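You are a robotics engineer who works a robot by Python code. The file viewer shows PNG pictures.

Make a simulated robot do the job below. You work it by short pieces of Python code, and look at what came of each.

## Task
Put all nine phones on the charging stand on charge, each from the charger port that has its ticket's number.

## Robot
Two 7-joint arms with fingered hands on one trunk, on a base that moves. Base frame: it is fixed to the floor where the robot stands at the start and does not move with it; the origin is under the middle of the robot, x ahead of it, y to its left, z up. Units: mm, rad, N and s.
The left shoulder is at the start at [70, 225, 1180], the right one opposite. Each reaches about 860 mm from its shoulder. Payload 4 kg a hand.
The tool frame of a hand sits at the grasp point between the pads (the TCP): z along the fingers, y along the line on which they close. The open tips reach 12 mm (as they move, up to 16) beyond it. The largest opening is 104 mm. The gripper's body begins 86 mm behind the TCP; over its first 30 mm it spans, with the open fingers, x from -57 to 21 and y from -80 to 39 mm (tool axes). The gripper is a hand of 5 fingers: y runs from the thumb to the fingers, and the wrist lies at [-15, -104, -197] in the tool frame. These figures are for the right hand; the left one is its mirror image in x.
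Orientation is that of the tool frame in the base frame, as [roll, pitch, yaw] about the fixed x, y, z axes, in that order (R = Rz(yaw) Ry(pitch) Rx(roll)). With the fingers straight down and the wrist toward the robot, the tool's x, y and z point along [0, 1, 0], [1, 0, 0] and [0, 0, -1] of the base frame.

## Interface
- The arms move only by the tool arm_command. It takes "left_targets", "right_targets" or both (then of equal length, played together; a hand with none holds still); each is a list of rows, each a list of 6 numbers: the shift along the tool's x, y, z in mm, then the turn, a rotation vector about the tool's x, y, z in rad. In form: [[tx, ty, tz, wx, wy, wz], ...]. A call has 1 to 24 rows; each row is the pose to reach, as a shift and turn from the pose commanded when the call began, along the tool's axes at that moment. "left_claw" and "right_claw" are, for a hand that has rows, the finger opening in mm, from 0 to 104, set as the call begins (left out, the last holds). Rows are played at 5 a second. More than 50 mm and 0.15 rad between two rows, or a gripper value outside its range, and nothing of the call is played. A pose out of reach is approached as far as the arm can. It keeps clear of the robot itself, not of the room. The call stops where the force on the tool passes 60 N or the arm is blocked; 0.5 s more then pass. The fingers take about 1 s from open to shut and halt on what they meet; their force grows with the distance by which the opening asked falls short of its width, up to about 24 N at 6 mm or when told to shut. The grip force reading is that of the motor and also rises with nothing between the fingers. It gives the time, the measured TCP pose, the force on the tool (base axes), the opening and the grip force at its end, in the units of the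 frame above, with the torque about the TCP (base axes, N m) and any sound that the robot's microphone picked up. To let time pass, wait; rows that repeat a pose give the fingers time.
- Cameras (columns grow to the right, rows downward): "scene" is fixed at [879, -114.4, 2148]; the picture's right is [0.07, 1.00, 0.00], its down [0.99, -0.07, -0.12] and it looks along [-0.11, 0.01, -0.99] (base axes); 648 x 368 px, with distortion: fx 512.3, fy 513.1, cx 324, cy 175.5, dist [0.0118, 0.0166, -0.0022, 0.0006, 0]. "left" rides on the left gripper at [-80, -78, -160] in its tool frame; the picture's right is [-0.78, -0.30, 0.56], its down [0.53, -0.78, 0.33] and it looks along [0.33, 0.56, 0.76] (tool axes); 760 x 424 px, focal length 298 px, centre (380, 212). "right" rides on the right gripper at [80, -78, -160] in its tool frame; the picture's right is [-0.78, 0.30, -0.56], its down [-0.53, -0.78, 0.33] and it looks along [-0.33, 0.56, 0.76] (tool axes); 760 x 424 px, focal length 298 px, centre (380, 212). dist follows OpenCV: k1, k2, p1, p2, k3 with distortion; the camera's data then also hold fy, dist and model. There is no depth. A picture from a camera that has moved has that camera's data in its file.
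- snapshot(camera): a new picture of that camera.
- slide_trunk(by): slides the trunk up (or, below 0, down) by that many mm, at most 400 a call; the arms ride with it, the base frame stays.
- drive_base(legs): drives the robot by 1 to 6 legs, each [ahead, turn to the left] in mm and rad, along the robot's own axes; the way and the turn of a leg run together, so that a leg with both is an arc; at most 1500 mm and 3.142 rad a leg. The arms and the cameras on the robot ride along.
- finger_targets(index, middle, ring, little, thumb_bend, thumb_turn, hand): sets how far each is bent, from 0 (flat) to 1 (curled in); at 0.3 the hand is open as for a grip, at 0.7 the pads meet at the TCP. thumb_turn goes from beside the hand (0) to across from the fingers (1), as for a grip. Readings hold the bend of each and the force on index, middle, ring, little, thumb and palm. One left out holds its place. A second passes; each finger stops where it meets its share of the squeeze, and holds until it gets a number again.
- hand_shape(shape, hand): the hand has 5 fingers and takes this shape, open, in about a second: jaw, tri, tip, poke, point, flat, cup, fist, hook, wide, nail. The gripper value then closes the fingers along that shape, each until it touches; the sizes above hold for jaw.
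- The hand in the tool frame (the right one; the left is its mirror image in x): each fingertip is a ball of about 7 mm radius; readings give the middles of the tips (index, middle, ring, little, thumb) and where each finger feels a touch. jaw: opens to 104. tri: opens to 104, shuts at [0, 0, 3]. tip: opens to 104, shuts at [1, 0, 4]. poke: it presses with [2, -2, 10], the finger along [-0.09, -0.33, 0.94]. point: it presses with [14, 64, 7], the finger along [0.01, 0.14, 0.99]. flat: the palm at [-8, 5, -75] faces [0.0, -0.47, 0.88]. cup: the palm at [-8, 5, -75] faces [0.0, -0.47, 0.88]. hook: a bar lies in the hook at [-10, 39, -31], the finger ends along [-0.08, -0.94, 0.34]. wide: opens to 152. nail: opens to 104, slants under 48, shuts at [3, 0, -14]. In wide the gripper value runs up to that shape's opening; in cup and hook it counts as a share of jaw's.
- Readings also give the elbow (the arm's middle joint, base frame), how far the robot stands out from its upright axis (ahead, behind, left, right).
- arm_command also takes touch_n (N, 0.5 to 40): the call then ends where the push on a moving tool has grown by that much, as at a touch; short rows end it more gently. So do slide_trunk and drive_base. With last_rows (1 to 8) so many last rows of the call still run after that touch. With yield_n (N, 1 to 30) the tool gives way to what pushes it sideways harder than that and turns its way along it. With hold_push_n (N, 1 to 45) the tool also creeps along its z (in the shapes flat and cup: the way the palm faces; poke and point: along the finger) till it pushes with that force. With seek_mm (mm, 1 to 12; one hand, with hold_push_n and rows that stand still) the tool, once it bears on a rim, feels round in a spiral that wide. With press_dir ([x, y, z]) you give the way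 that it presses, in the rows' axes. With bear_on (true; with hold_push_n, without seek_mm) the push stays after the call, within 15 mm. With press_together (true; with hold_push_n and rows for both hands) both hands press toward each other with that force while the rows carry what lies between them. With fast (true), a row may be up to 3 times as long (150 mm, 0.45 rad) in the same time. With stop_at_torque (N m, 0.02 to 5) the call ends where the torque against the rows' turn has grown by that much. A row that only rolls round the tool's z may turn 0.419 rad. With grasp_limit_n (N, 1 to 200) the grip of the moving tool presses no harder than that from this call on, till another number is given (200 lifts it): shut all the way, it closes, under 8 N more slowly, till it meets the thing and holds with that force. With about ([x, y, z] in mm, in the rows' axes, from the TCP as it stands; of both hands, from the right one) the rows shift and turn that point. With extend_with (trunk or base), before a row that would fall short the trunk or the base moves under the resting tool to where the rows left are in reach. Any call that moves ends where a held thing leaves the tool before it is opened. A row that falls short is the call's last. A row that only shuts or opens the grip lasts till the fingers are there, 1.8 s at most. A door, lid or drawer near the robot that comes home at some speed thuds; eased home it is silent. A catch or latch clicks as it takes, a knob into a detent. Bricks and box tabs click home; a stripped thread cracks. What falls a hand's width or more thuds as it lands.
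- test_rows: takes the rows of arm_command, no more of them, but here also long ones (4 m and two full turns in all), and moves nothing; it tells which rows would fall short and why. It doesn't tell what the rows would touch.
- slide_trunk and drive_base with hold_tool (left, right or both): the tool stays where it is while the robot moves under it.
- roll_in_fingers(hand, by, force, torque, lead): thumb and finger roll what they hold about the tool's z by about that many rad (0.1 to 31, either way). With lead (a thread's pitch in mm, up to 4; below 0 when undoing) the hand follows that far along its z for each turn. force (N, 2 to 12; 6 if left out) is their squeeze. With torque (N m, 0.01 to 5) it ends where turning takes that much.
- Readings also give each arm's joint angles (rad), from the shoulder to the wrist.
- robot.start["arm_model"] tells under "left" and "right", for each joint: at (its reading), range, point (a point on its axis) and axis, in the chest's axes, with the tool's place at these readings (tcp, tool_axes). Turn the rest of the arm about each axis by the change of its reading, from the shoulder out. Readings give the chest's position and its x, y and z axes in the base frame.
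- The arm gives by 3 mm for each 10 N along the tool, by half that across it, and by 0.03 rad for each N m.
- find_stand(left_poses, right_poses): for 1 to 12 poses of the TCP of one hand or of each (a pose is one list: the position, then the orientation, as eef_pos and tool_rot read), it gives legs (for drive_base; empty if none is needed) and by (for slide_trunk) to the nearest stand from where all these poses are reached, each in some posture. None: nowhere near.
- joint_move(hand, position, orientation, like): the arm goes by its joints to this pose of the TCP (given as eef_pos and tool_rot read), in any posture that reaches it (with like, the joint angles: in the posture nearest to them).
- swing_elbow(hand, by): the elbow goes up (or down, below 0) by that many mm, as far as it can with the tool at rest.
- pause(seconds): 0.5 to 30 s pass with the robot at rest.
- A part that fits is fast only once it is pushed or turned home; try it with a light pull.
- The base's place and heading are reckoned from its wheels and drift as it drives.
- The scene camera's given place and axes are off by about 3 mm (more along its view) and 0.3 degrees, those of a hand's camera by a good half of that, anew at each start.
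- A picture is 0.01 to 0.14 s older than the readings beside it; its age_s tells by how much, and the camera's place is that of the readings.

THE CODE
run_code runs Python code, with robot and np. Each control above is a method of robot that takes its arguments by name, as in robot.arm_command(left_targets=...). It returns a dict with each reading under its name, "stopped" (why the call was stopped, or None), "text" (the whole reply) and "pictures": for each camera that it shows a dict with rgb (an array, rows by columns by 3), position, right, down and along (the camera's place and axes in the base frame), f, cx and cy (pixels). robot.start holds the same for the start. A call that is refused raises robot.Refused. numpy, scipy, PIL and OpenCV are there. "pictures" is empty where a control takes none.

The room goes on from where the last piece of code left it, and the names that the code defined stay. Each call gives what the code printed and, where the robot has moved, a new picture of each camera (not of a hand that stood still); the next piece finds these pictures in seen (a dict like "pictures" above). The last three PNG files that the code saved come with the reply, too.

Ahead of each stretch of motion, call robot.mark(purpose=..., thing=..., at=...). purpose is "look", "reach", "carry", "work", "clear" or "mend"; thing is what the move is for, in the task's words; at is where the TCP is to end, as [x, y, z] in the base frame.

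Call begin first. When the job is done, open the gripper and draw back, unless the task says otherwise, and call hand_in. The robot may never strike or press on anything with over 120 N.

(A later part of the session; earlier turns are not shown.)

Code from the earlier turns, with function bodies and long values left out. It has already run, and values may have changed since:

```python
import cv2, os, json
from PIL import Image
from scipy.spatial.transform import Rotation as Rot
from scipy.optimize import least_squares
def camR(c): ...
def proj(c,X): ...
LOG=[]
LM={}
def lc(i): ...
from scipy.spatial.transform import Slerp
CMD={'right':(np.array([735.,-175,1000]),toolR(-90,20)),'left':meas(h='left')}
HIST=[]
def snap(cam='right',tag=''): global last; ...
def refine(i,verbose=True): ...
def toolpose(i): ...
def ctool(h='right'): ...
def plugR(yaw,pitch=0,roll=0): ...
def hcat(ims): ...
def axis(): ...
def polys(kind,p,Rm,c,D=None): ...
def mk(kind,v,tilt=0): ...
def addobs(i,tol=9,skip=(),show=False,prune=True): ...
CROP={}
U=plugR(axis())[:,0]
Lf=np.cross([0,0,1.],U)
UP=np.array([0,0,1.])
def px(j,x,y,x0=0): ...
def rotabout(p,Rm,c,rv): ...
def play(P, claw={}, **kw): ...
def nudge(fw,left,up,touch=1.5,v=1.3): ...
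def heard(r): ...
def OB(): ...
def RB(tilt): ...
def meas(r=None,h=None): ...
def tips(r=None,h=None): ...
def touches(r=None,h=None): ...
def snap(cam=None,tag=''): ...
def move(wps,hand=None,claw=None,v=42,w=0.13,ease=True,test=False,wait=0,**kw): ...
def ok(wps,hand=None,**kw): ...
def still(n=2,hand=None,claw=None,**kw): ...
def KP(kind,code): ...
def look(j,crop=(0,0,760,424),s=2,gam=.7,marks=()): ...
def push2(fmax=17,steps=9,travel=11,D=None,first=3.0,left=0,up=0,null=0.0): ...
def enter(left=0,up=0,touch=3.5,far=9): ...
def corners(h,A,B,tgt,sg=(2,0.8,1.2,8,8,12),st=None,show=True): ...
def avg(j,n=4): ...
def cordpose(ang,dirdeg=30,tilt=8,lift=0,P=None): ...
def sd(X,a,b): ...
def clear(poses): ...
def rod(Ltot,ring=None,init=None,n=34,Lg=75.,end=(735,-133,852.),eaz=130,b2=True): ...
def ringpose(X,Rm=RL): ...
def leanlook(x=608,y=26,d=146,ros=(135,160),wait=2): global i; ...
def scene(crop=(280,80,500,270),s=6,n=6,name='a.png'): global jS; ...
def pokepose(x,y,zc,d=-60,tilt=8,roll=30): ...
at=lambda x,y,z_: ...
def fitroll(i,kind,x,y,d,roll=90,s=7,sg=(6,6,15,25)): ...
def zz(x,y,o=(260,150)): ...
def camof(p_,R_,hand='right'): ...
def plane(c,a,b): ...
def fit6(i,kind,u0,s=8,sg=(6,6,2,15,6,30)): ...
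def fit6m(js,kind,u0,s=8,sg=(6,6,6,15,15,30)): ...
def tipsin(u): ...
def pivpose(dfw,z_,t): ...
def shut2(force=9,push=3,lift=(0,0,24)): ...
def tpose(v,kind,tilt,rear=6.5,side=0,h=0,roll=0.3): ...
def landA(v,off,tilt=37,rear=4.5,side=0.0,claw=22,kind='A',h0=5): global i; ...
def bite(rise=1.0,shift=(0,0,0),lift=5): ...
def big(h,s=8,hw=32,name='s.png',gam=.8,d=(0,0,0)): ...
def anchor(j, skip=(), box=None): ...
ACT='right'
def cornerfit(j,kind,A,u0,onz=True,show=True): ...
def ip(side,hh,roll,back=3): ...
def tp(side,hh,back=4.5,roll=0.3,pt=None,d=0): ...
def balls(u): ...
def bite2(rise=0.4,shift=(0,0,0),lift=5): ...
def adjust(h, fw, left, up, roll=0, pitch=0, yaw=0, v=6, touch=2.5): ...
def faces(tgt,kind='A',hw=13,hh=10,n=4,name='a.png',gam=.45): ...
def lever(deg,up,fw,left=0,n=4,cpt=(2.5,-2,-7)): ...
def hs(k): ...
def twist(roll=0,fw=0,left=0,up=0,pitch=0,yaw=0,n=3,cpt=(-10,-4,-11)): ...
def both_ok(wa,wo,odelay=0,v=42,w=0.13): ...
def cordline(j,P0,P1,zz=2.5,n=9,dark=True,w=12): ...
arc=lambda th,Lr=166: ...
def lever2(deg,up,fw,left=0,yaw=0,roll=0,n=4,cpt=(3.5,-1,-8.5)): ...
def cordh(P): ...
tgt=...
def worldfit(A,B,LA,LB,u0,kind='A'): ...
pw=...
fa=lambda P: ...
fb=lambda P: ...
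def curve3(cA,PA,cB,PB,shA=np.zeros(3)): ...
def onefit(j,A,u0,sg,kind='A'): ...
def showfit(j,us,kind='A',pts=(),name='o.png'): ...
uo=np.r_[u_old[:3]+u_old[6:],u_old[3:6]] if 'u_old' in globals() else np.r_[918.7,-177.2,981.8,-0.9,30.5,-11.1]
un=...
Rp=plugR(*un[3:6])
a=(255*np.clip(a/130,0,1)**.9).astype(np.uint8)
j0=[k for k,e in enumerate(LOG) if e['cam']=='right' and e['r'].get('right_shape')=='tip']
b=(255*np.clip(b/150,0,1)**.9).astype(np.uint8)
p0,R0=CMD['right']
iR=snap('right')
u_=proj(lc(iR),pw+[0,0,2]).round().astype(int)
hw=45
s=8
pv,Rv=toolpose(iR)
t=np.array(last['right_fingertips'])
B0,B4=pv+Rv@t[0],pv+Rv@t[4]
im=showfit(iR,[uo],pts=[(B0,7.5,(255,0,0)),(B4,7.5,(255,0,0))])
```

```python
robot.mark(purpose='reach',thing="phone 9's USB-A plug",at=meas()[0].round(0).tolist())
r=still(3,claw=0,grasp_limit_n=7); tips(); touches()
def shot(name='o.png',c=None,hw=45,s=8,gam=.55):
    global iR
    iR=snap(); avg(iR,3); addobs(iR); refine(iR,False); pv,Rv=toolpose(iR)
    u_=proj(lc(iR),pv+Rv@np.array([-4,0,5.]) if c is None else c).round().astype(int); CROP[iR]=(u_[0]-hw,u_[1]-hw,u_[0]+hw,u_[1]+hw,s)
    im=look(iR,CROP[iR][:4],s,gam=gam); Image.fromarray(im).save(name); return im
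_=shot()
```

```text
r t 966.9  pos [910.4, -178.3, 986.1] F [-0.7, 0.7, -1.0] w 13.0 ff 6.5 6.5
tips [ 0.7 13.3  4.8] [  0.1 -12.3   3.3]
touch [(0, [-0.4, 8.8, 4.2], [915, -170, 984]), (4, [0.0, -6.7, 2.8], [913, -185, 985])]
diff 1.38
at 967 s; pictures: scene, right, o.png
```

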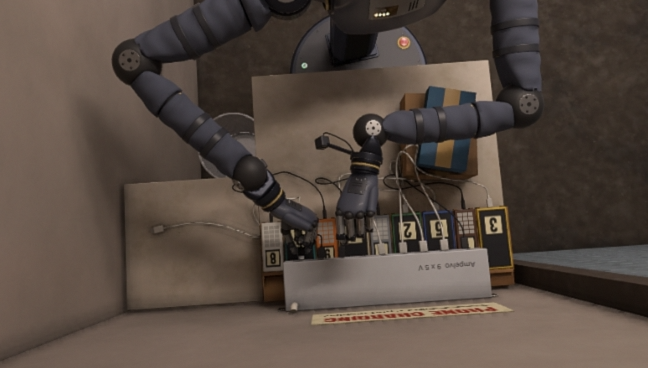

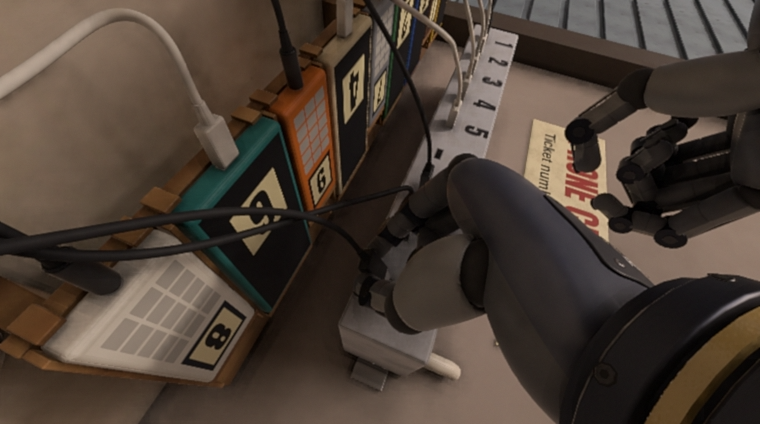

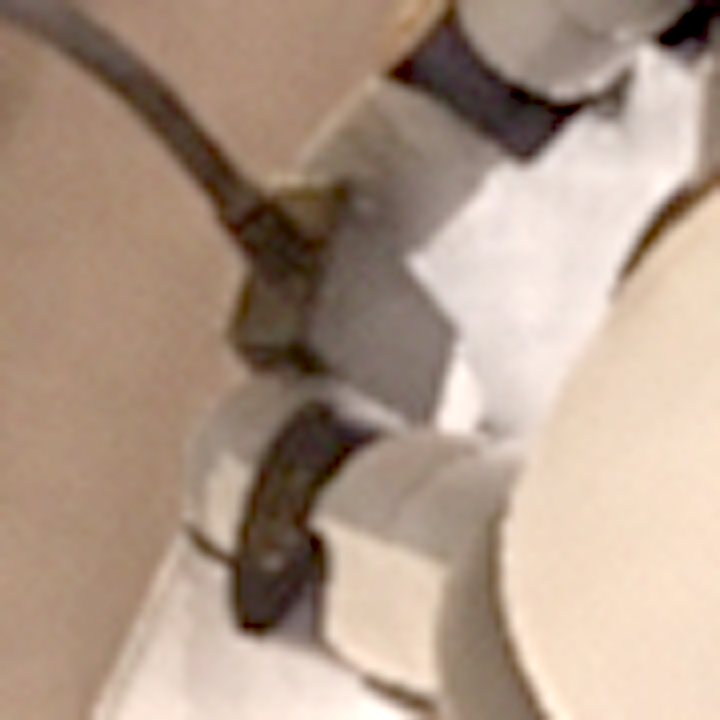

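```python
def handfit(j,A,h0,sg=(2,0.5,2,6,10,6)):
    c=ctool(ACT); v0=np.array(h0['v'],float); Rb=RB(h0['tilt']); kind=h0['kind']
    def f(u):
        p,Rm=u[:3],Rb@plugR(*u[3:6]); return np.concatenate([(u-v0)/np.array(sg)]+[(proj(c,p+Rm@KP(kind,k))-px(j,*q[:2]))/(.6*(q[2] if len(q)>2 else 1)) for k,q in A.items()])
    r=least_squares(f,v0,loss='soft_l1',f_scale=2); n=mk(kind,r.x,h0['tilt']); print('in hand',r.x.round(1),'tip',n['tip'].round(1),'res',abs(r.fun[6:]*.6).max().round(1))
    crop=CROP[j][:4]; s=CROP[j][4]; im=look(j,crop,s,gam=.55)
    for nn,q in polys(kind,n['p'],n['R'],c):
        if nn in('bs','btop','b','m','mtop','s'): cv2.polylines(im,[((q-crop[:2]+.5)*s).round().astype(np.int32)],True,(0,255,0),1)
    Image.fromarray(im).save('o.png'); return n
h=handfit(iR,{'RL':(347,188),'RR':(303,337,1.5),'RRb':(228,342),'RLb':(262,192,1.5),'FL':(457,335),'S':(238,215,2)},mk('A',[-2.5,1,5,0,0,0],29))
pv,Rv=toolpose(iR); print('tip world',pv+Rv@h['tip'],'axis',Rv@h['R'][:,0],'left',Rv@h['R'][:,1]); print('pinch in plug',h['R'].T@(np.array([-0.2,1,3.5])-h['p']))
```

```text
in hand [-2.4  1.2  5.7 -2.4  0.2 -8.2] tip [-20.1   0.3  15.4] res 1.0
tip world [ 933.91 -177.42  993.35] axis [ 0.86 -0.04  0.51] left [ 0.15  0.97 -0.18]
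pinch in plug [-2.94 -0.4   0.82]
at 967 s; pictures: o.png
```

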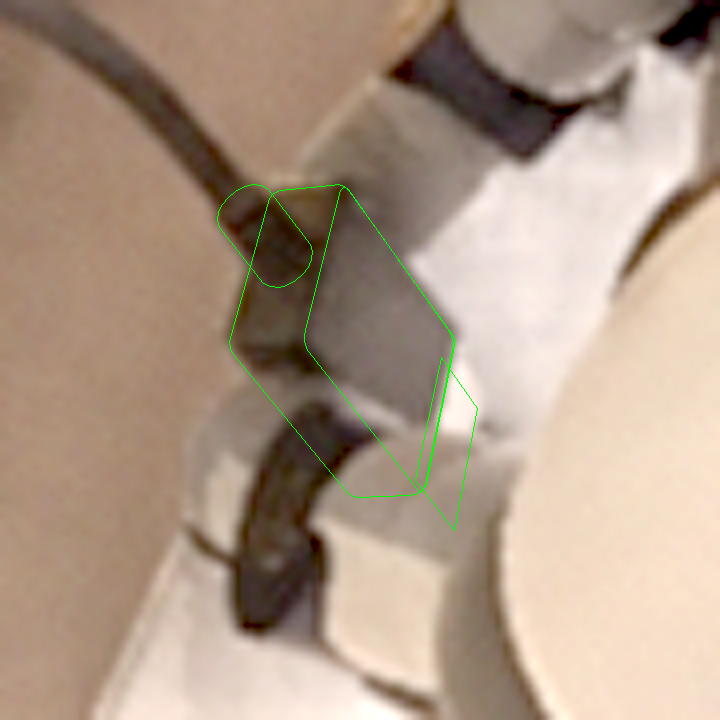

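```python
p0,R0=CMD['right']; tip0=p0+R0@h['tip']; R1=plugR(axis())@h['R'].T
t1=tip0+[-8,-0.7,1]; p1=t1-R1@h['tip']; print(p1,R1.round(2),axis())
Rh=Slerp([0,1],Rot.from_matrix([R0,R1]))([0.15]).as_matrix()[0]
wp=[(tip0+[-4,-0.2,-1]-Rh@h['tip'],Rh),(p1,R1)]
if ok(wp):
    robot.mark(purpose='carry',thing="phone 9's USB-A plug",at=p1.round(0).tolist())
    r=move(wp,claw=0,grasp_limit_n=17,v=8,w=0.045,wait=2); tips(); touches()
    iR=snap(); iL=snap(OB()); addobs(iR); refine(iR,False); anchor(iL); big(h,gam=.55)
```

```text
[ 899.54 -181.21  997.77] [[-0.88 -0.04  0.48]
 [ 0.04  0.99  0.14]
 [-0.48  0.14 -0.86]] -0.32974539221547866
r t 970.5  pos [900.6, -180.0, 997.9] F [-0.2, -0.3, -0.4] w 11.4 ff 16.2 16.2
tips [ 1.2 13.1  3.8] [  0.1 -12.3   3.3]
touch [(0, [0.9, 9.4, 2.8], [901, -170, 996]), (4, [-0.4, -7.4, 3.7], [903, -187, 994])]
at 970 s; pictures: scene, right, s.png
```

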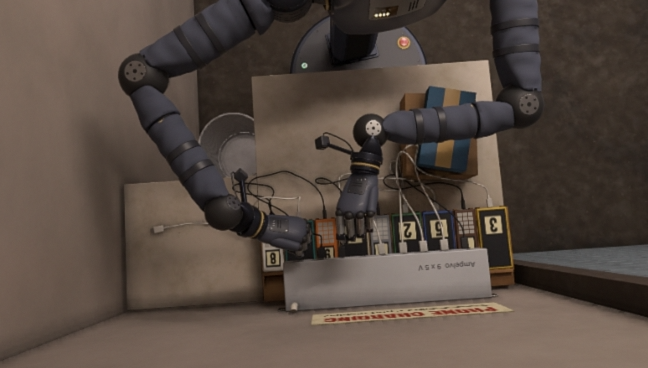

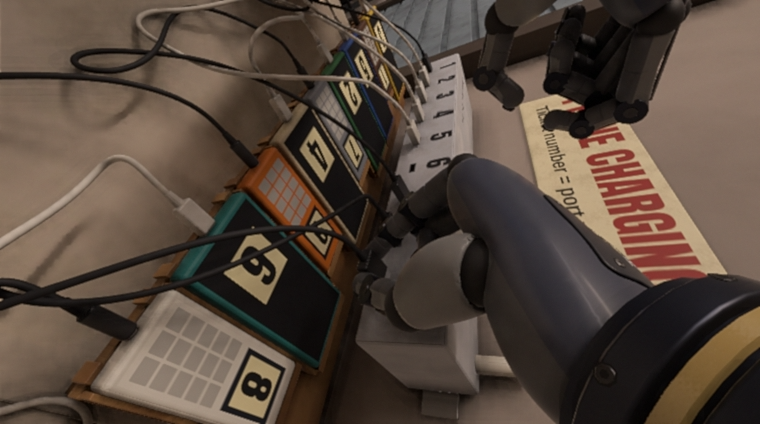

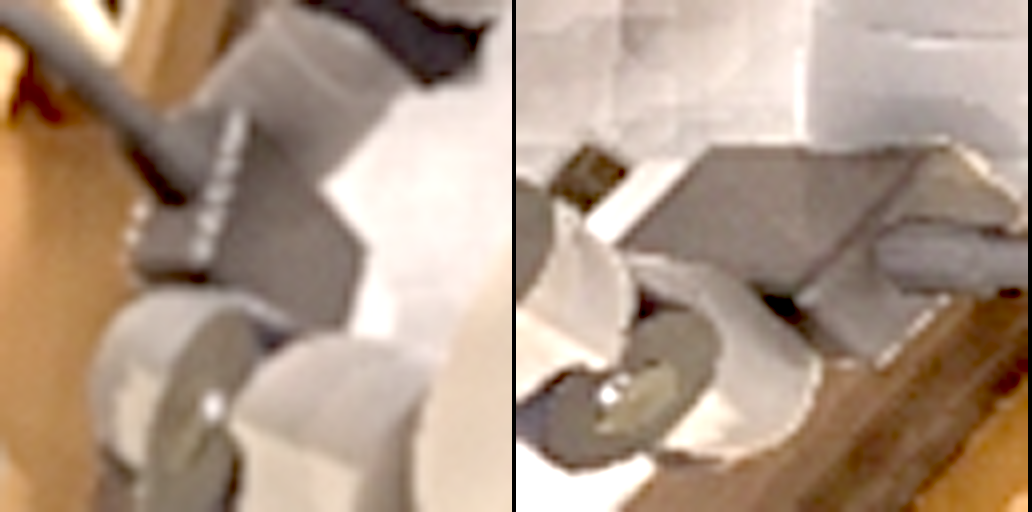

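```python
h2=corners(h,{'RL':(238,113),'RR':(198,264),'RRb':(131,252),'FL':(365,255)},{'RR':(932,150),'RL':(797,297),'RLb':(868,358),'FR':(715,147),'FL':(618,245)},tgt,sg=(2,0.8,1.2,8,14,12))
```

```text
corners [-2.08  1.4   7.03 -2.11  0.81 -5.77] tool shift [ 5.54 -3.98 -1.88] tip [-19.88   0.66  16.56] res 3.8
tip vs socket (in,left,up) [-2.6 -1.3 -3. ] roll,pitch-up,yaw [2.4 0.9 0. ]
at 970 s; pictures: o.png
```

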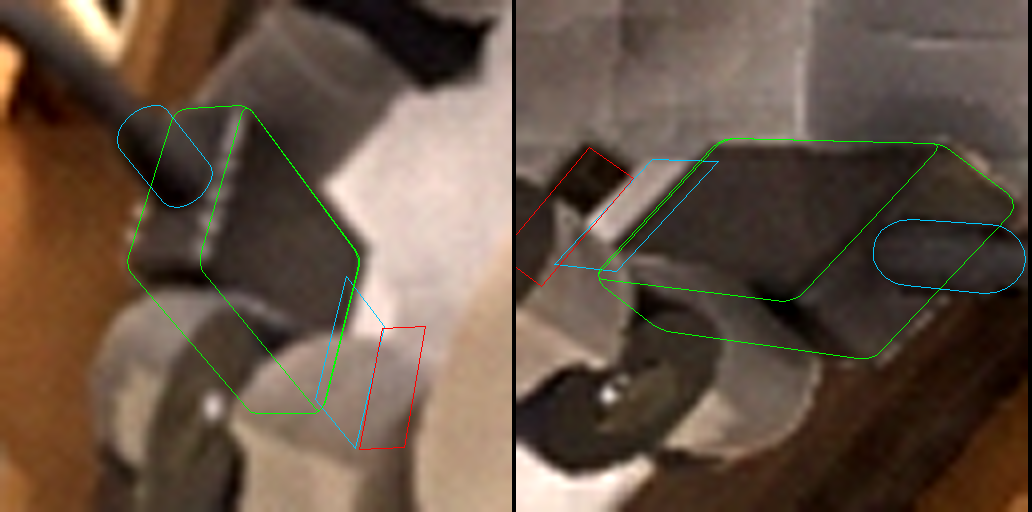

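```python
addobs(iR); refine(iR,True); print(toolpose(iR)[0],meas()[0],LOG[iL].get('anch'))
h2=corners(h,{'RL':(238,113),'RR':(198,264),'RRb':(131,252),'FL':(365,255)},{'RR':(932,150),'RL':(797,297),'RLb':(868,358),'FR':(715,147),'TR':(655,160,2)},tgt,sg=(2,0.8,1.2,8,14,12),st=2.2)
print(toolpose(iR)[0]); faces(tgt,'A')
```

```text
pic 1385 ['t7', 't1'] shift [-0.5  1.2  0.1] rot [ 1.4 -0.2 -0.3] rms 0.17
[ 899.13 -179.27  997.84] [ 900.6 -180.   997.9] (5, array([-0.6,  0.1,  0.2]))
corners [-1.87  1.36  6.72 -1.24 -0.01 -4.87] tool shift [ 2.96 -2.42 -0.6 ] tip [-19.53   0.93  16.52] res 1.9
tip vs socket (in,left,up) [-5.5  0.6 -1.8] roll,pitch-up,yaw [3.3 0.2 1. ]
[ 902.09 -181.69  997.25]
at 970 s; pictures: o.png, a.png
```

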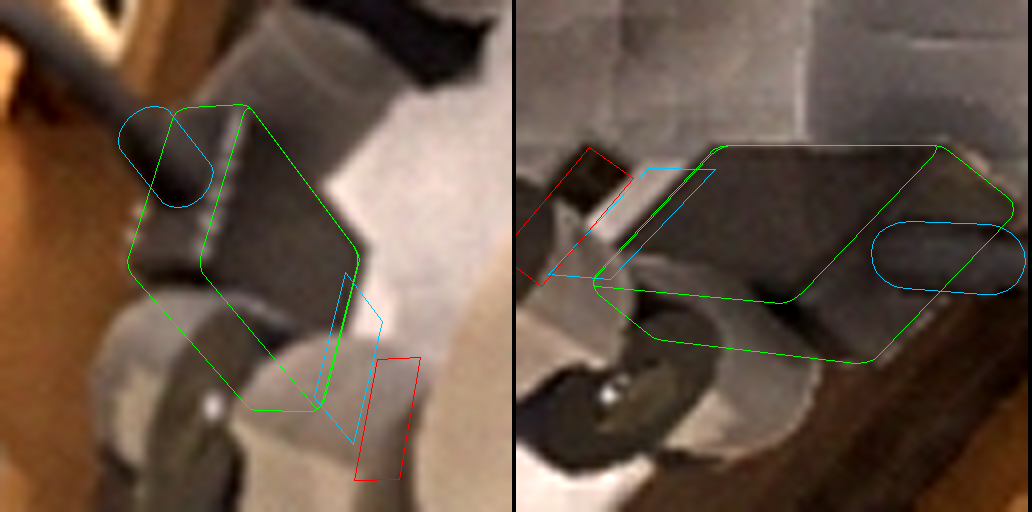

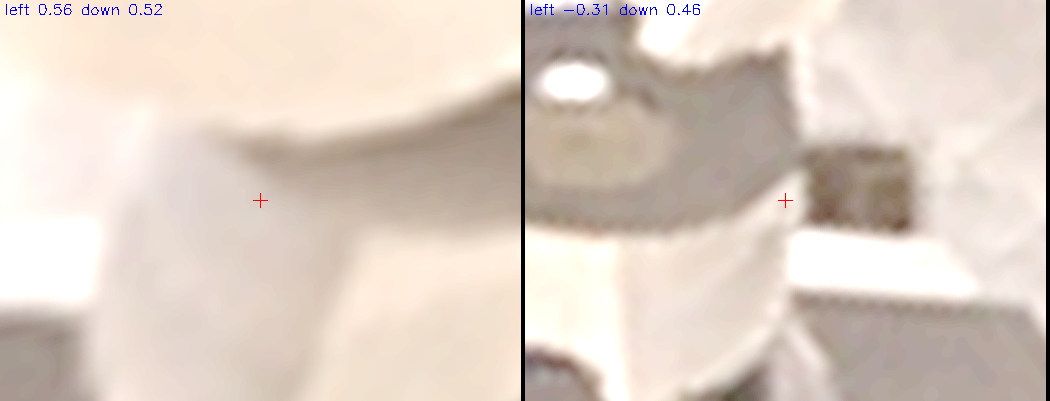

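```python
h=h2
r=adjust(h,4.5,-0.2,0.5,roll=-3.3,yaw=-1,v=4,touch=2); touches()
iR=snap(); iL=snap(OB()); addobs(iR); refine(iR,False); anchor(iL); big(h,gam=.55); faces(tgt,'A')
```

```text
r t 971.6  pos [903.9, -181.3, 997.7] F [0.3, 0.0, 0.3] w 10.3 ff 17.3 17.4
tips [ 1.2 13.1  3.8] [ -0.8 -11.    3.2]
touch [(0, [-0.2, 9.1, 3.9], [906, -172, 995]), (4, [0.4, -6.4, 2.5], [905, -187, 995])]
at 972 s; pictures: scene, right, s.png, a.png
```

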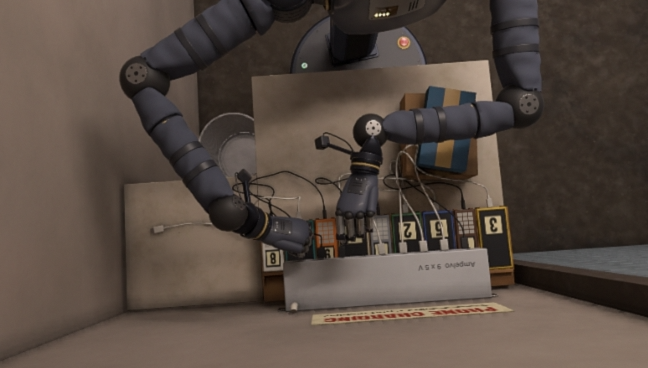

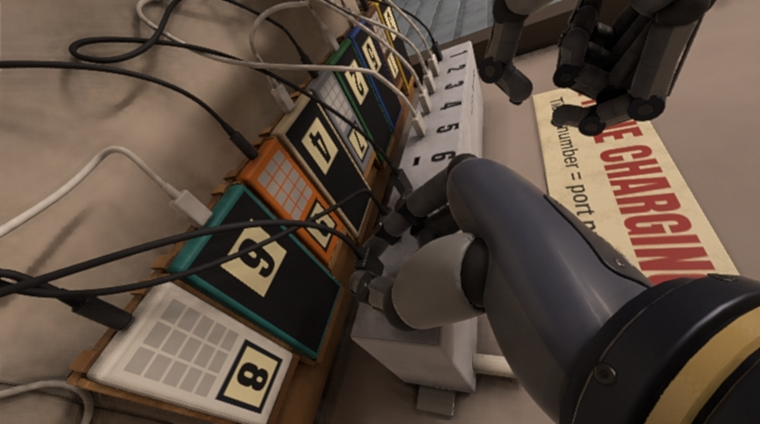

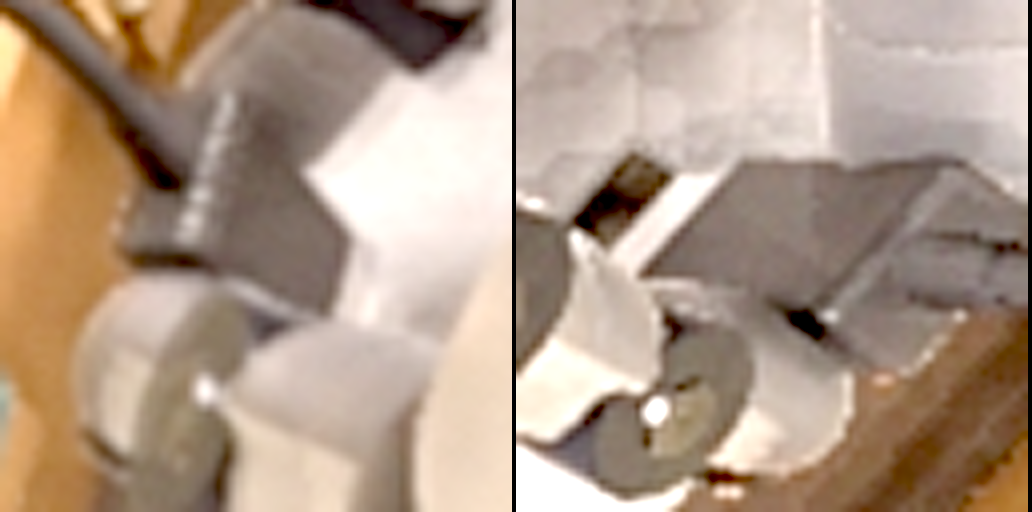

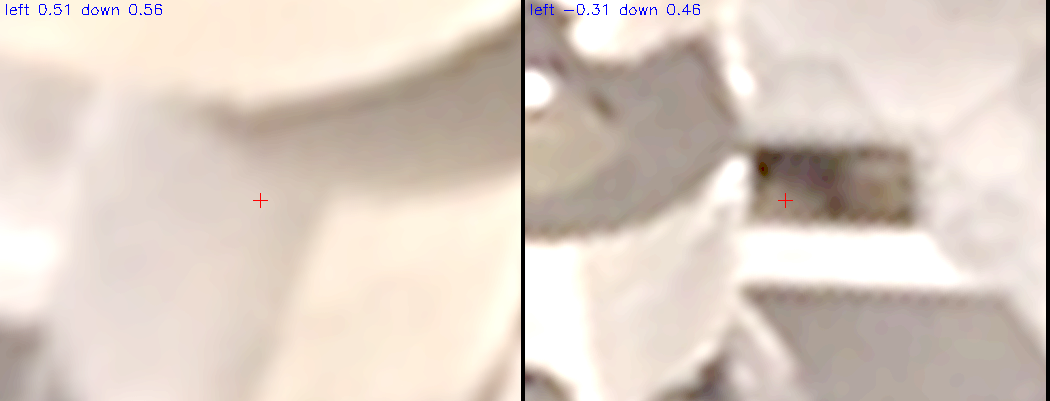

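```python
h2=corners(h,{'RL':(228,97),'RR':(186,243),'RRb':(118,240),'FL':(352,240)},{'RR':(952,166),'RL':(820,322),'RLb':(885,383),'FR':(742,160),'TR':(680,175,1.5)},tgt,sg=(2,0.8,1.2,8,14,12),st=2.2)
print(toolpose(iR)[0],meas()[0],CMD['right'][0], np.degrees(Rot.from_matrix(meas()[1]@CMD['right'][1].T).as_rotvec()))
```

```text
corners [-0.01  2.03  7.42 -1.83  0.16 -4.24] tool shift [ 1.51 -2.24 -0.6 ] tip [-17.69   1.38  17.16] res 1.8
tip vs socket (in,left,up) [-3.7  0.7 -2.1] roll,pitch-up,yaw [ 0.9  0.1 -0.6]
[ 905.17 -181.42  998.63] [ 903.9 -181.3  997.7] [ 904.   -180.72  998.41] [ 0.26 -0.05  0.08]
at 972 s; pictures: o.png
```

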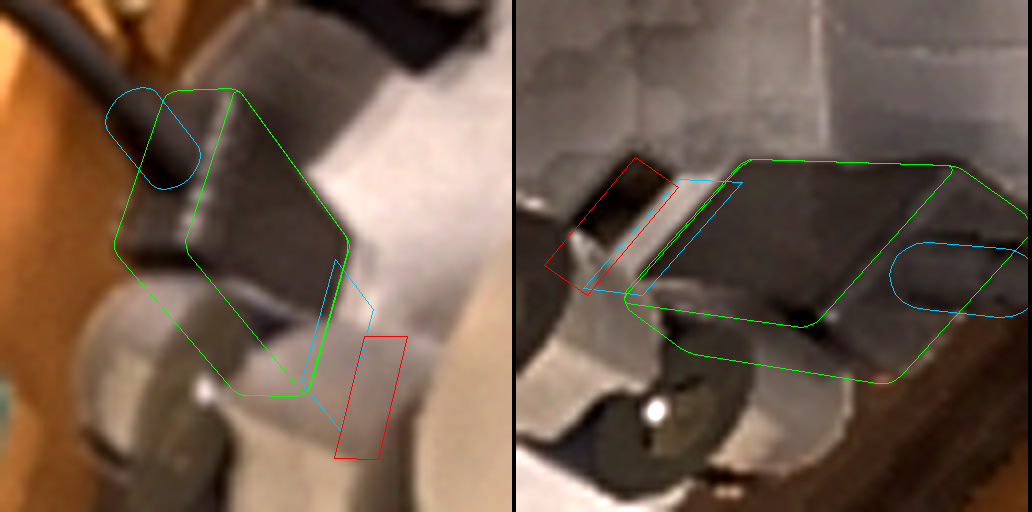

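```python
js=[j for j in CROP if LOG[j]['cam']=='right' and j>=1378]; print(js)
ims=[]
for j in js[1:]:
    a=np.mean([LOG[k]['c']['rgb'].astype(float) for k in [j]],0)[235:305,340:405].astype(np.float32); a=cv2.resize(a,None,fx=8,fy=8,interpolation=cv2.INTER_CUBIC); im=(255*np.clip(a/110,0,1)**.6).astype(np.uint8).copy()
    for k in range(0,560,80): cv2.line(im,(0,k),(520,k),(0,255,0),1); cv2.line(im,(k,0),(k,560),(0,255,0),1)
    ims.append(im)
Image.fromarray(hcat(ims)).save('a.png')
```

```text
[1378, 1382, 1385, 1387]
at 972 s; pictures: a.png
```

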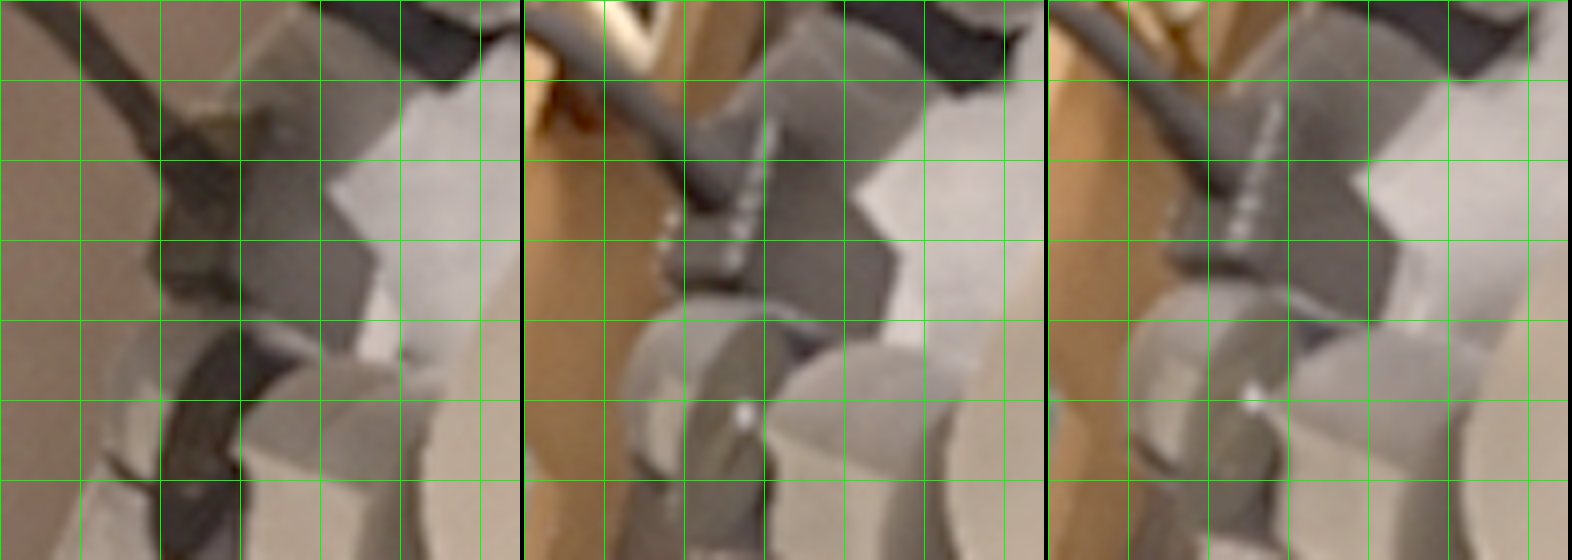

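```python
h=h2
r=nudge(2.8,-0.4,1.3,touch=1.5,v=2); touches()
iR=snap(); iL=snap(OB()); addobs(iR); refine(iR,False); anchor(iL); big(h,gam=.55); faces(tgt,'A')
```

```text
r t 972.5  pos [905.9, -179.4, 999.7] F [0.4, 0.6, 0.4] w 10.7 ff 15.3 15.3
tips [ 1.2 13.1  3.8] [  4.3 -12.1   3.2]
touch [(0, [1.3, 8.9, 4.2], [907, -170, 996]), (4, [3.5, -7.3, 3.6], [905, -186, 994])]
at 973 s; pictures: scene, s.png, a.png
```

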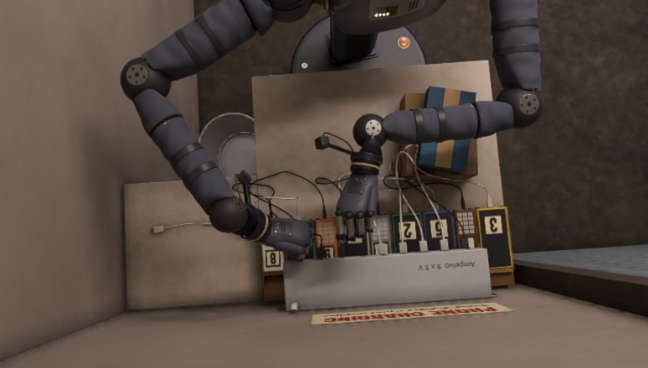

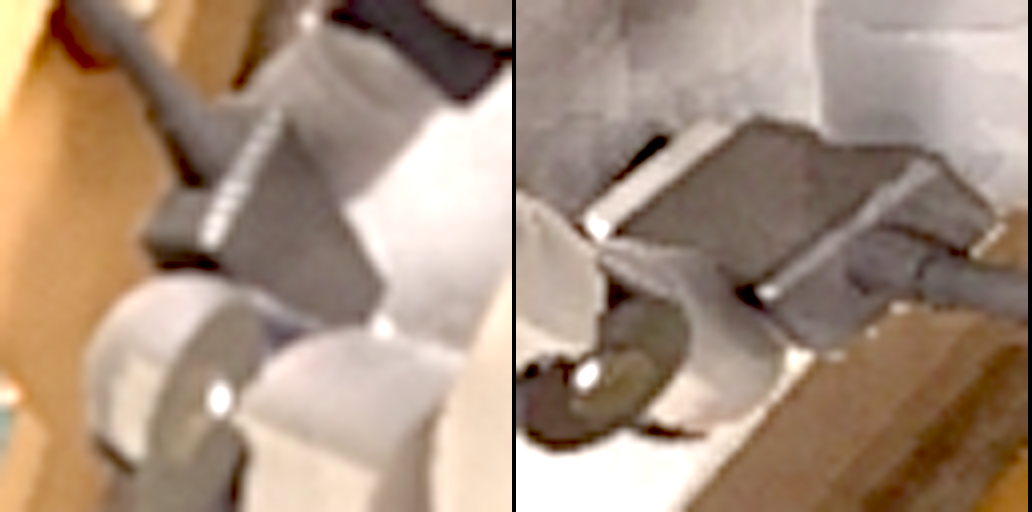

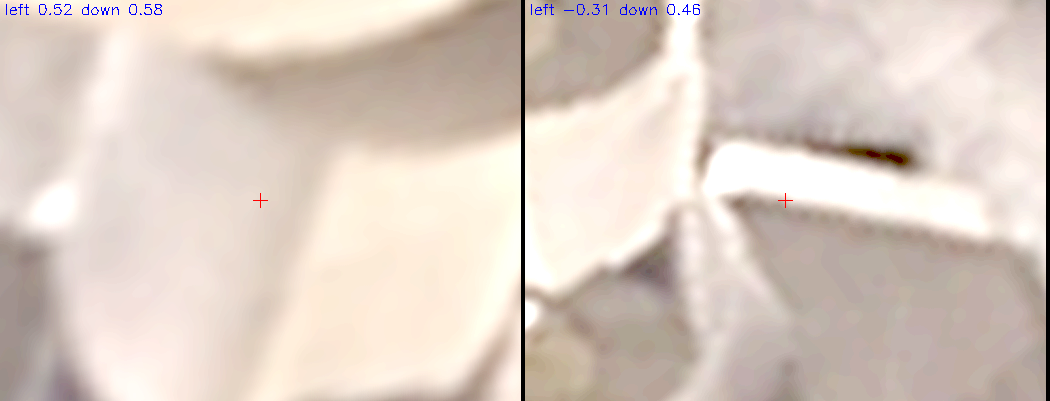

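```python
h2=corners(h,{'RL':(278,115),'RR':(208,247),'RRb':(142,238),'FL':(385,290)},{'RR':(932,157),'RL':(765,293),'RLb':(815,352),'RRb':(998,215),'FR':(760,115),'TR':(705,122,1.5),'TL':(590,222,1.5)},tgt,sg=(2,0.8,1.2,12,14,12),st=2.2)
print(toolpose(iR)[0],meas()[0],CMD['right'][0]); print(last['right_bend'],last['right_grip_force'])
for r in HIST[-6:]: print(r['time'],r['right_bend'],r['right_fingertips'][0],r['right_fingertips'][4],r['right_width'],r['right_grip_force'])
r_=LOG[iR]['r']; print(r_['time'],r_['right_fingertips'][0],r_['right_fingertips'][4])
```

```text
corners [ -1.1    1.99   8.25 -10.43   0.4    1.61] tool shift [ 1.77 -3.82 -0.65] tip [-18.54  -1.66  17.76] res 2.0
tip vs socket (in,left,up) [ 1.1 -3.1 -1.4] roll,pitch-up,yaw [ 6.7 -0.5 -9.1]
[ 908.89 -182.29  999.73] [ 905.9 -179.4  999.7] [ 906.8  -181.13  999.71]
[0.65, 1.0, 1.0, 1.0, 0.67, 1.0] 17.4
964.1 [0.61, 0.93, 0.95, 0.96, 0.62, 1.0] [-0.5, 18.2, 3.6] [0.5, -19.5, 3.2] 21.2 0.1
965.2 [0.61, 0.93, 0.95, 0.96, 0.62, 1.0] [-0.5, 18.2, 3.6] [0.5, -19.5, 3.2] 21.2 0.0
966.9 [0.64, 0.99, 1.0, 1.0, 0.66, 1.0] [0.7, 13.3, 4.8] [0.1, -12.3, 3.3] 13.0 7.1
970.5 [0.65, 1.0, 1.0, 1.0, 0.67, 1.0] [1.2, 13.1, 3.8] [0.1, -12.3, 3.3] 11.4 17.5
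971.6 [0.65, 1.0, 1.0, 1.0, 0.67, 1.0] [1.2, 13.1, 3.8] [-0.8, -11.0, 3.2] 10.3 17.0
972.5 [0.65, 1.0, 1.0, 1.0, 0.67, 1.0] [1.2, 13.1, 3.8] [4.3, -12.1, 3.2] 10.7 17.4
972.5 [1.2, 13.1, 3.8] [4.3, -12.1, 3.2]
at 973 s; pictures: o.png
```

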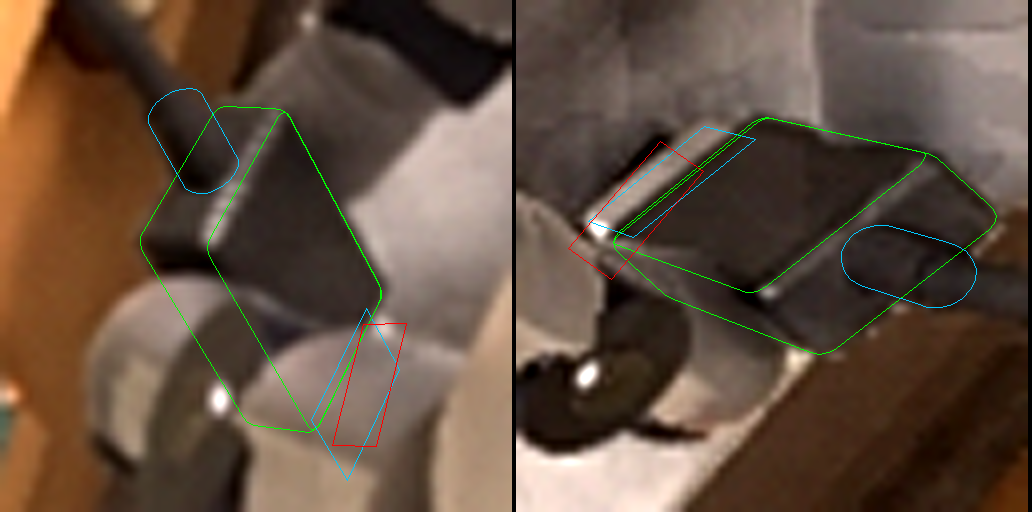

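```python
h=h2
p0,R0=CMD[ACT]; c=p0+R0@h['tip']; p1,R1=rotabout(p0,R0,c,np.radians(-4.5*U+6*UP)); p1=p1-1.0*U+2.0*Lf
r=move([(p1,R1)],v=4,w=0.04,claw=0,grasp_limit_n=11); tips(); touches()
iR=snap(); iL=snap(OB()); addobs(iR); refine(iR,False); anchor(iL); big(h,gam=.55); faces(tgt,'A')
```

```text
r t 973.9  pos [906.1, -181.9, 1000.2] F [-0.6, 0.8, 0.6] w 10.9 ff 10.6 10.7
tips [ 1.2 13.1  3.8] [  1.2 -12.3   3.4]
touch [(0, [0.8, 8.8, 4.6], [907, -173, 996]), (4, [1.3, -7.3, 4.0], [908, -189, 996])]
at 974 s; pictures: scene, right, s.png, a.png
```

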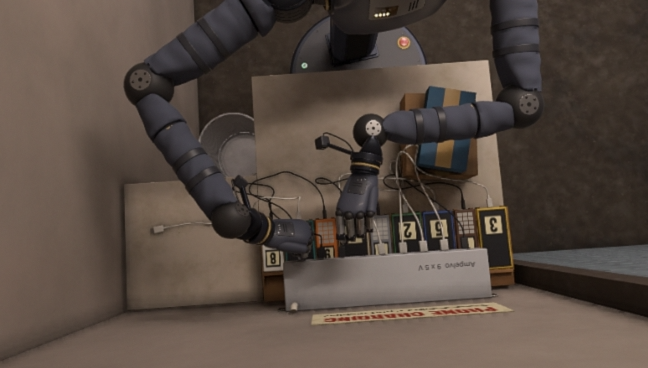

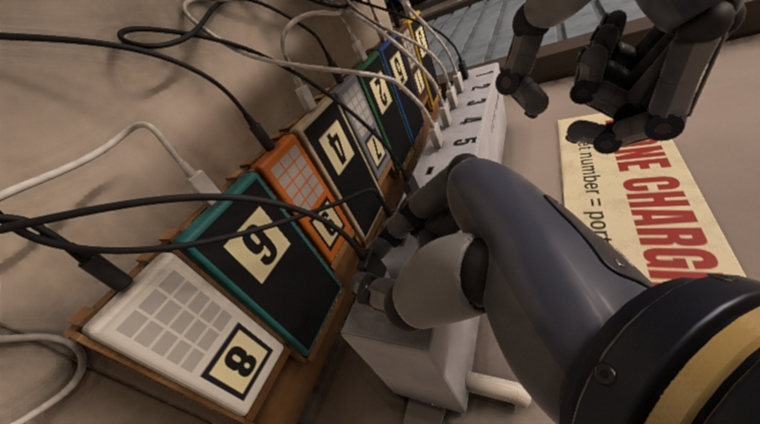

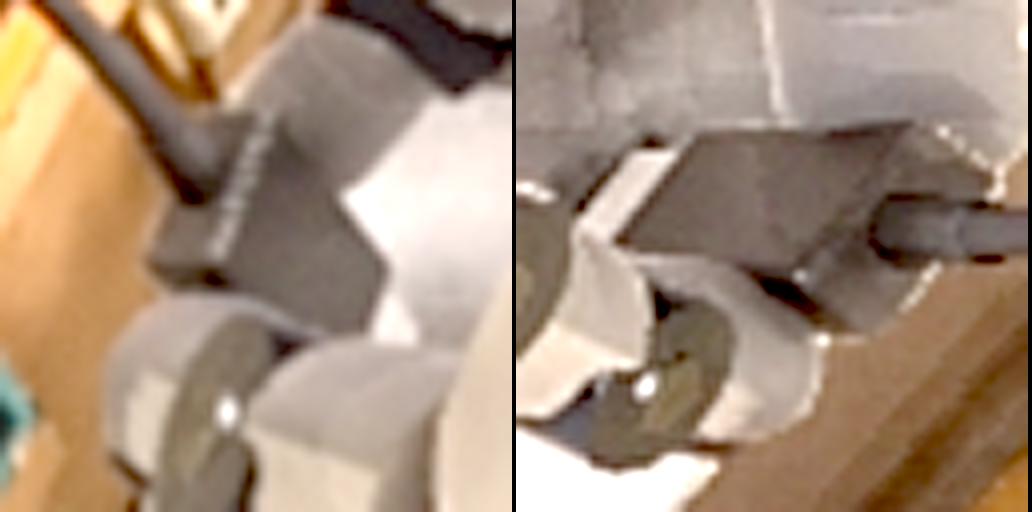

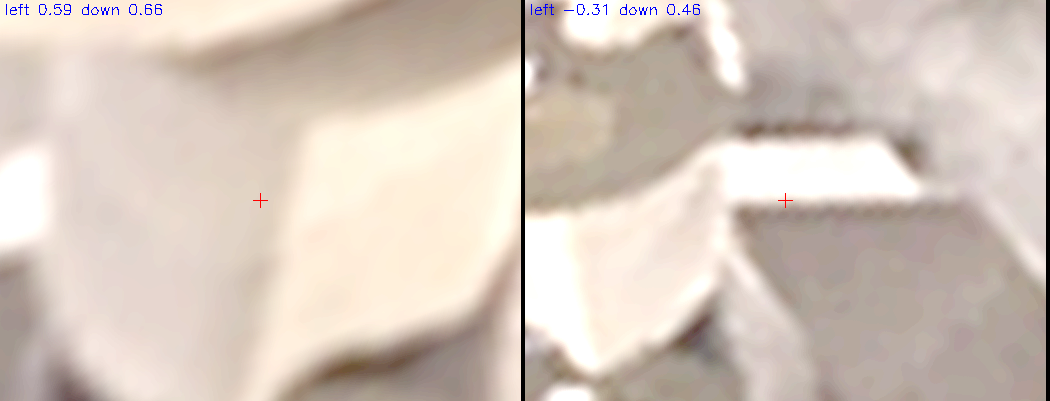

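```python
h2=corners(h,{'RL':(272,115),'RR':(218,257),'RRb':(150,262),'FL':(390,268)},{'RR':(910,125),'RL':(793,275),'RLb':(858,340),'RRb':(995,175,1.5),'FR':(697,132),'TR':(645,148,1.5)},tgt,sg=(2,0.8,1.2,12,14,12),st=2.2)
print(toolpose(iR)[0],meas()[0],CMD['right'][0])
```

```text
corners [-2.6   2.28  8.39 -4.43  0.77 -1.24] tool shift [ 1.44 -3.57 -0.3 ] tip [-20.34   0.72  17.91] res 1.4
tip vs socket (in,left,up) [ 0.9  1.  -0.1] roll,pitch-up,yaw [-1.   0.5  2.9]
[ 907.36 -182.77 1000.28] [ 906.1 -181.9 1000.2] [ 905.86 -181.21  999.75]
at 974 s; pictures: o.png
```

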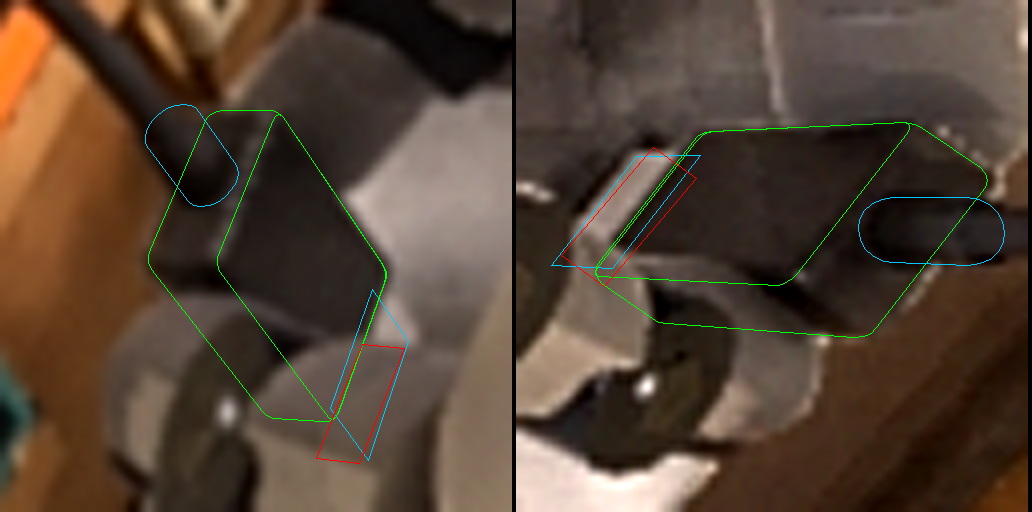

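```python
h=h2
robot.mark(purpose='work',thing="phone 9's USB-A plug into port 9",at=(meas()[0]+[10,-1.5,-1.3]).round(0).tolist())
r=enter(left=-1.5,up=-1.3,touch=2.5,far=7); touches()
iR=snap(); iL=snap(OB()); addobs(iR); refine(iR,False); anchor(iL); big(h,gam=.55); faces(tgt,'A')
```

```text
r t 976.0 stopped in row 7 touch pos [910.0, -183.3, 998.4] F [-1.9, -0.4, -0.1] w 10.4 ff 10.6 10.5
tips [ 1.2 13.1  3.8] [  1.2 -13.    2.7]
in 3.9
touch [(0, [1.4, 8.9, 4.2], [910, -174, 994]), (4, [0.6, -7.2, 2.7], [912, -190, 996])]
at 976 s; pictures: scene, right, s.png, a.png
```

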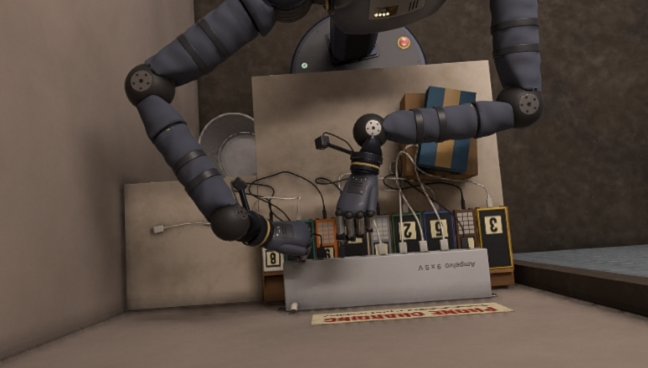

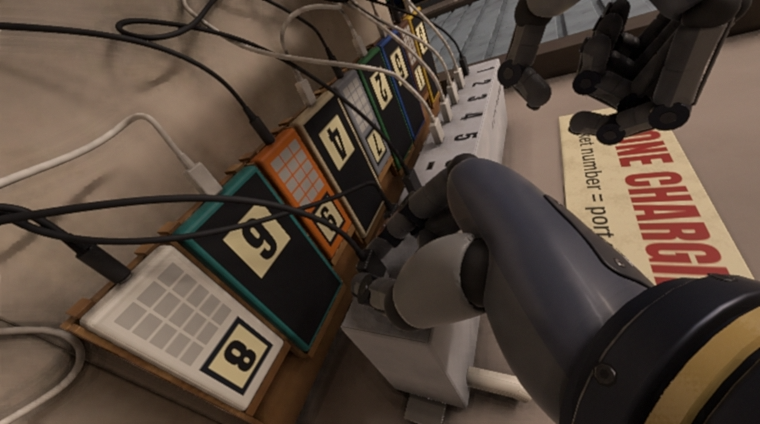

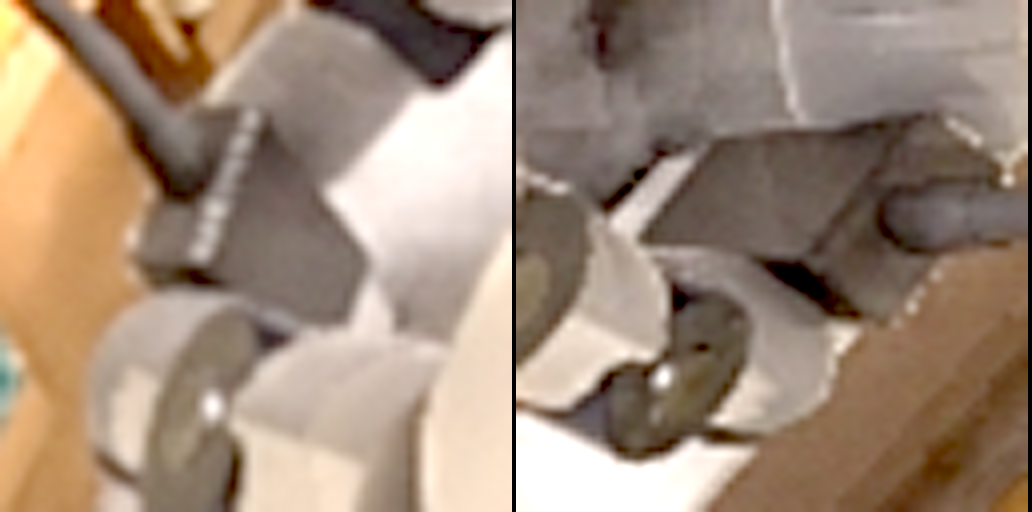

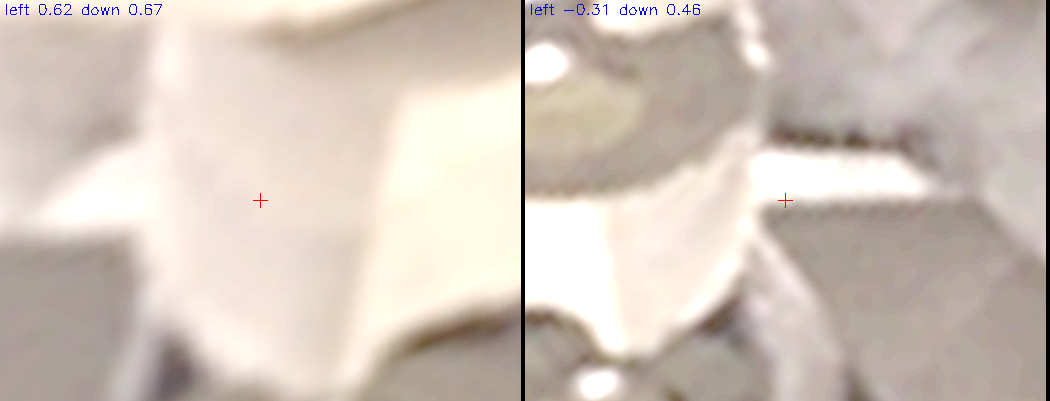

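```python
h2=corners(h,{'RL':(252,115),'RR':(200,260),'RRb':(131,258),'FL':(367,260)},{'RR':(922,117),'RL':(803,265),'RLb':(868,322),'RRb':(1008,165,1.5),'FR':(717,140)},tgt,sg=(2,0.8,1.2,12,14,12),st=2.2)
print(toolpose(iR)[0],meas()[0],CMD['right'][0])
```

```text
corners [-2.54  2.25  9.   -2.07 -1.49  0.72] tool shift [ 0.85 -3.38  0.31] tip [-19.94   1.52  19.24] res 1.5
tip vs socket (in,left,up) [ 4.7 -0.3 -2.3] roll,pitch-up,yaw [ 0.9 -1.7  5.2]
[ 910.99 -184.91  999.42] [ 910.  -183.3  998.4] [ 910.   -182.75  998.45]
at 976 s; pictures: o.png
```

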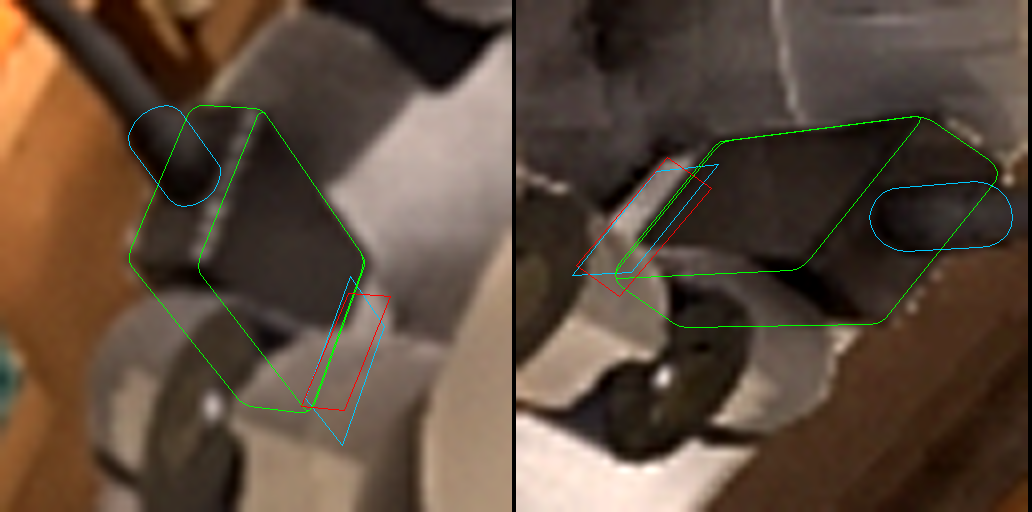

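```python
h=h2
p0,R0=CMD[ACT]; c=p0+R0@(h['tip']-2.7*h['R'][:,0]); P=[]
for f in(1/3,2/3,1):
    p1,R1=rotabout(p0,R0,c,np.radians(f*(-4.5*UP-1.0*Lf))); P.append((p1+f*1.8*U,R1))
r=play({ACT:P},{ACT:0},grasp_limit_n=14); tips(); touches(); print(heard(r))
got=push2(fmax=9,first=1.5,travel=8); print(got)
iR=snap(); iL=snap(OB()); addobs(iR); refine(iR,False); anchor(iL); big(h,gam=.55)
```

```text
r t 976.9  pos [911.1, -180.3, 998.1] F [-2.9, -1.2, -0.3] w 10.9 ff 12.6 14.1
tips [ 1.2 13.1  3.8] [  0.9 -12.    2.8]
touch [(0, [0.3, 9.1, 4.7], [913, -171, 994]), (4, [1.1, -6.5, 3.7], [912, -187, 994])]
[]
r t 977.3  pos [911.5, -180.2, 997.7] F [-3.9, -1.9, -0.5] w 10.9 ff 12.7 14.5
r t 977.7  pos [912.5, -180.9, 999.9] F [-6.5, -1.0, -1.1] w 11.0 ff 13.5 14.3
r t 978.3  pos [913.2, -180.4, 998.2] F [-7.2, -0.3, -0.6] w 11.1 ff 13.6 14.7
r t 978.7  pos [913.6, -180.6, 998.3] F [-7.7, -0.7, -1.1] w 11.1 ff 13.7 14.3
r t 979.1  pos [913.7, -180.6, 997.7] F [-8.4, -0.6, -0.5] w 11.1 ff 13.7 14.6
r t 979.5  pos [914.6, -181.8, 998.1] F [-8.2, -1.9, -0.3] w 11.1 ff 13.5 15.0
r t 980.0  pos [915.8, -181.2, 998.1] F [-10.5, -2.4, -0.5] w 11.2 ff 13.8 15.4
travel 4.7
tips [ 2.5 12.6  4.2] [  1.9 -11.6   3.4]
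touch [(0, [2.7, 8.7, 3.9], [915, -173, 993]), (4, [2.0, -7.0, 3.7], [916, -188, 994])]
False
at 980 s; pictures: scene, right, t.png, s.png
```

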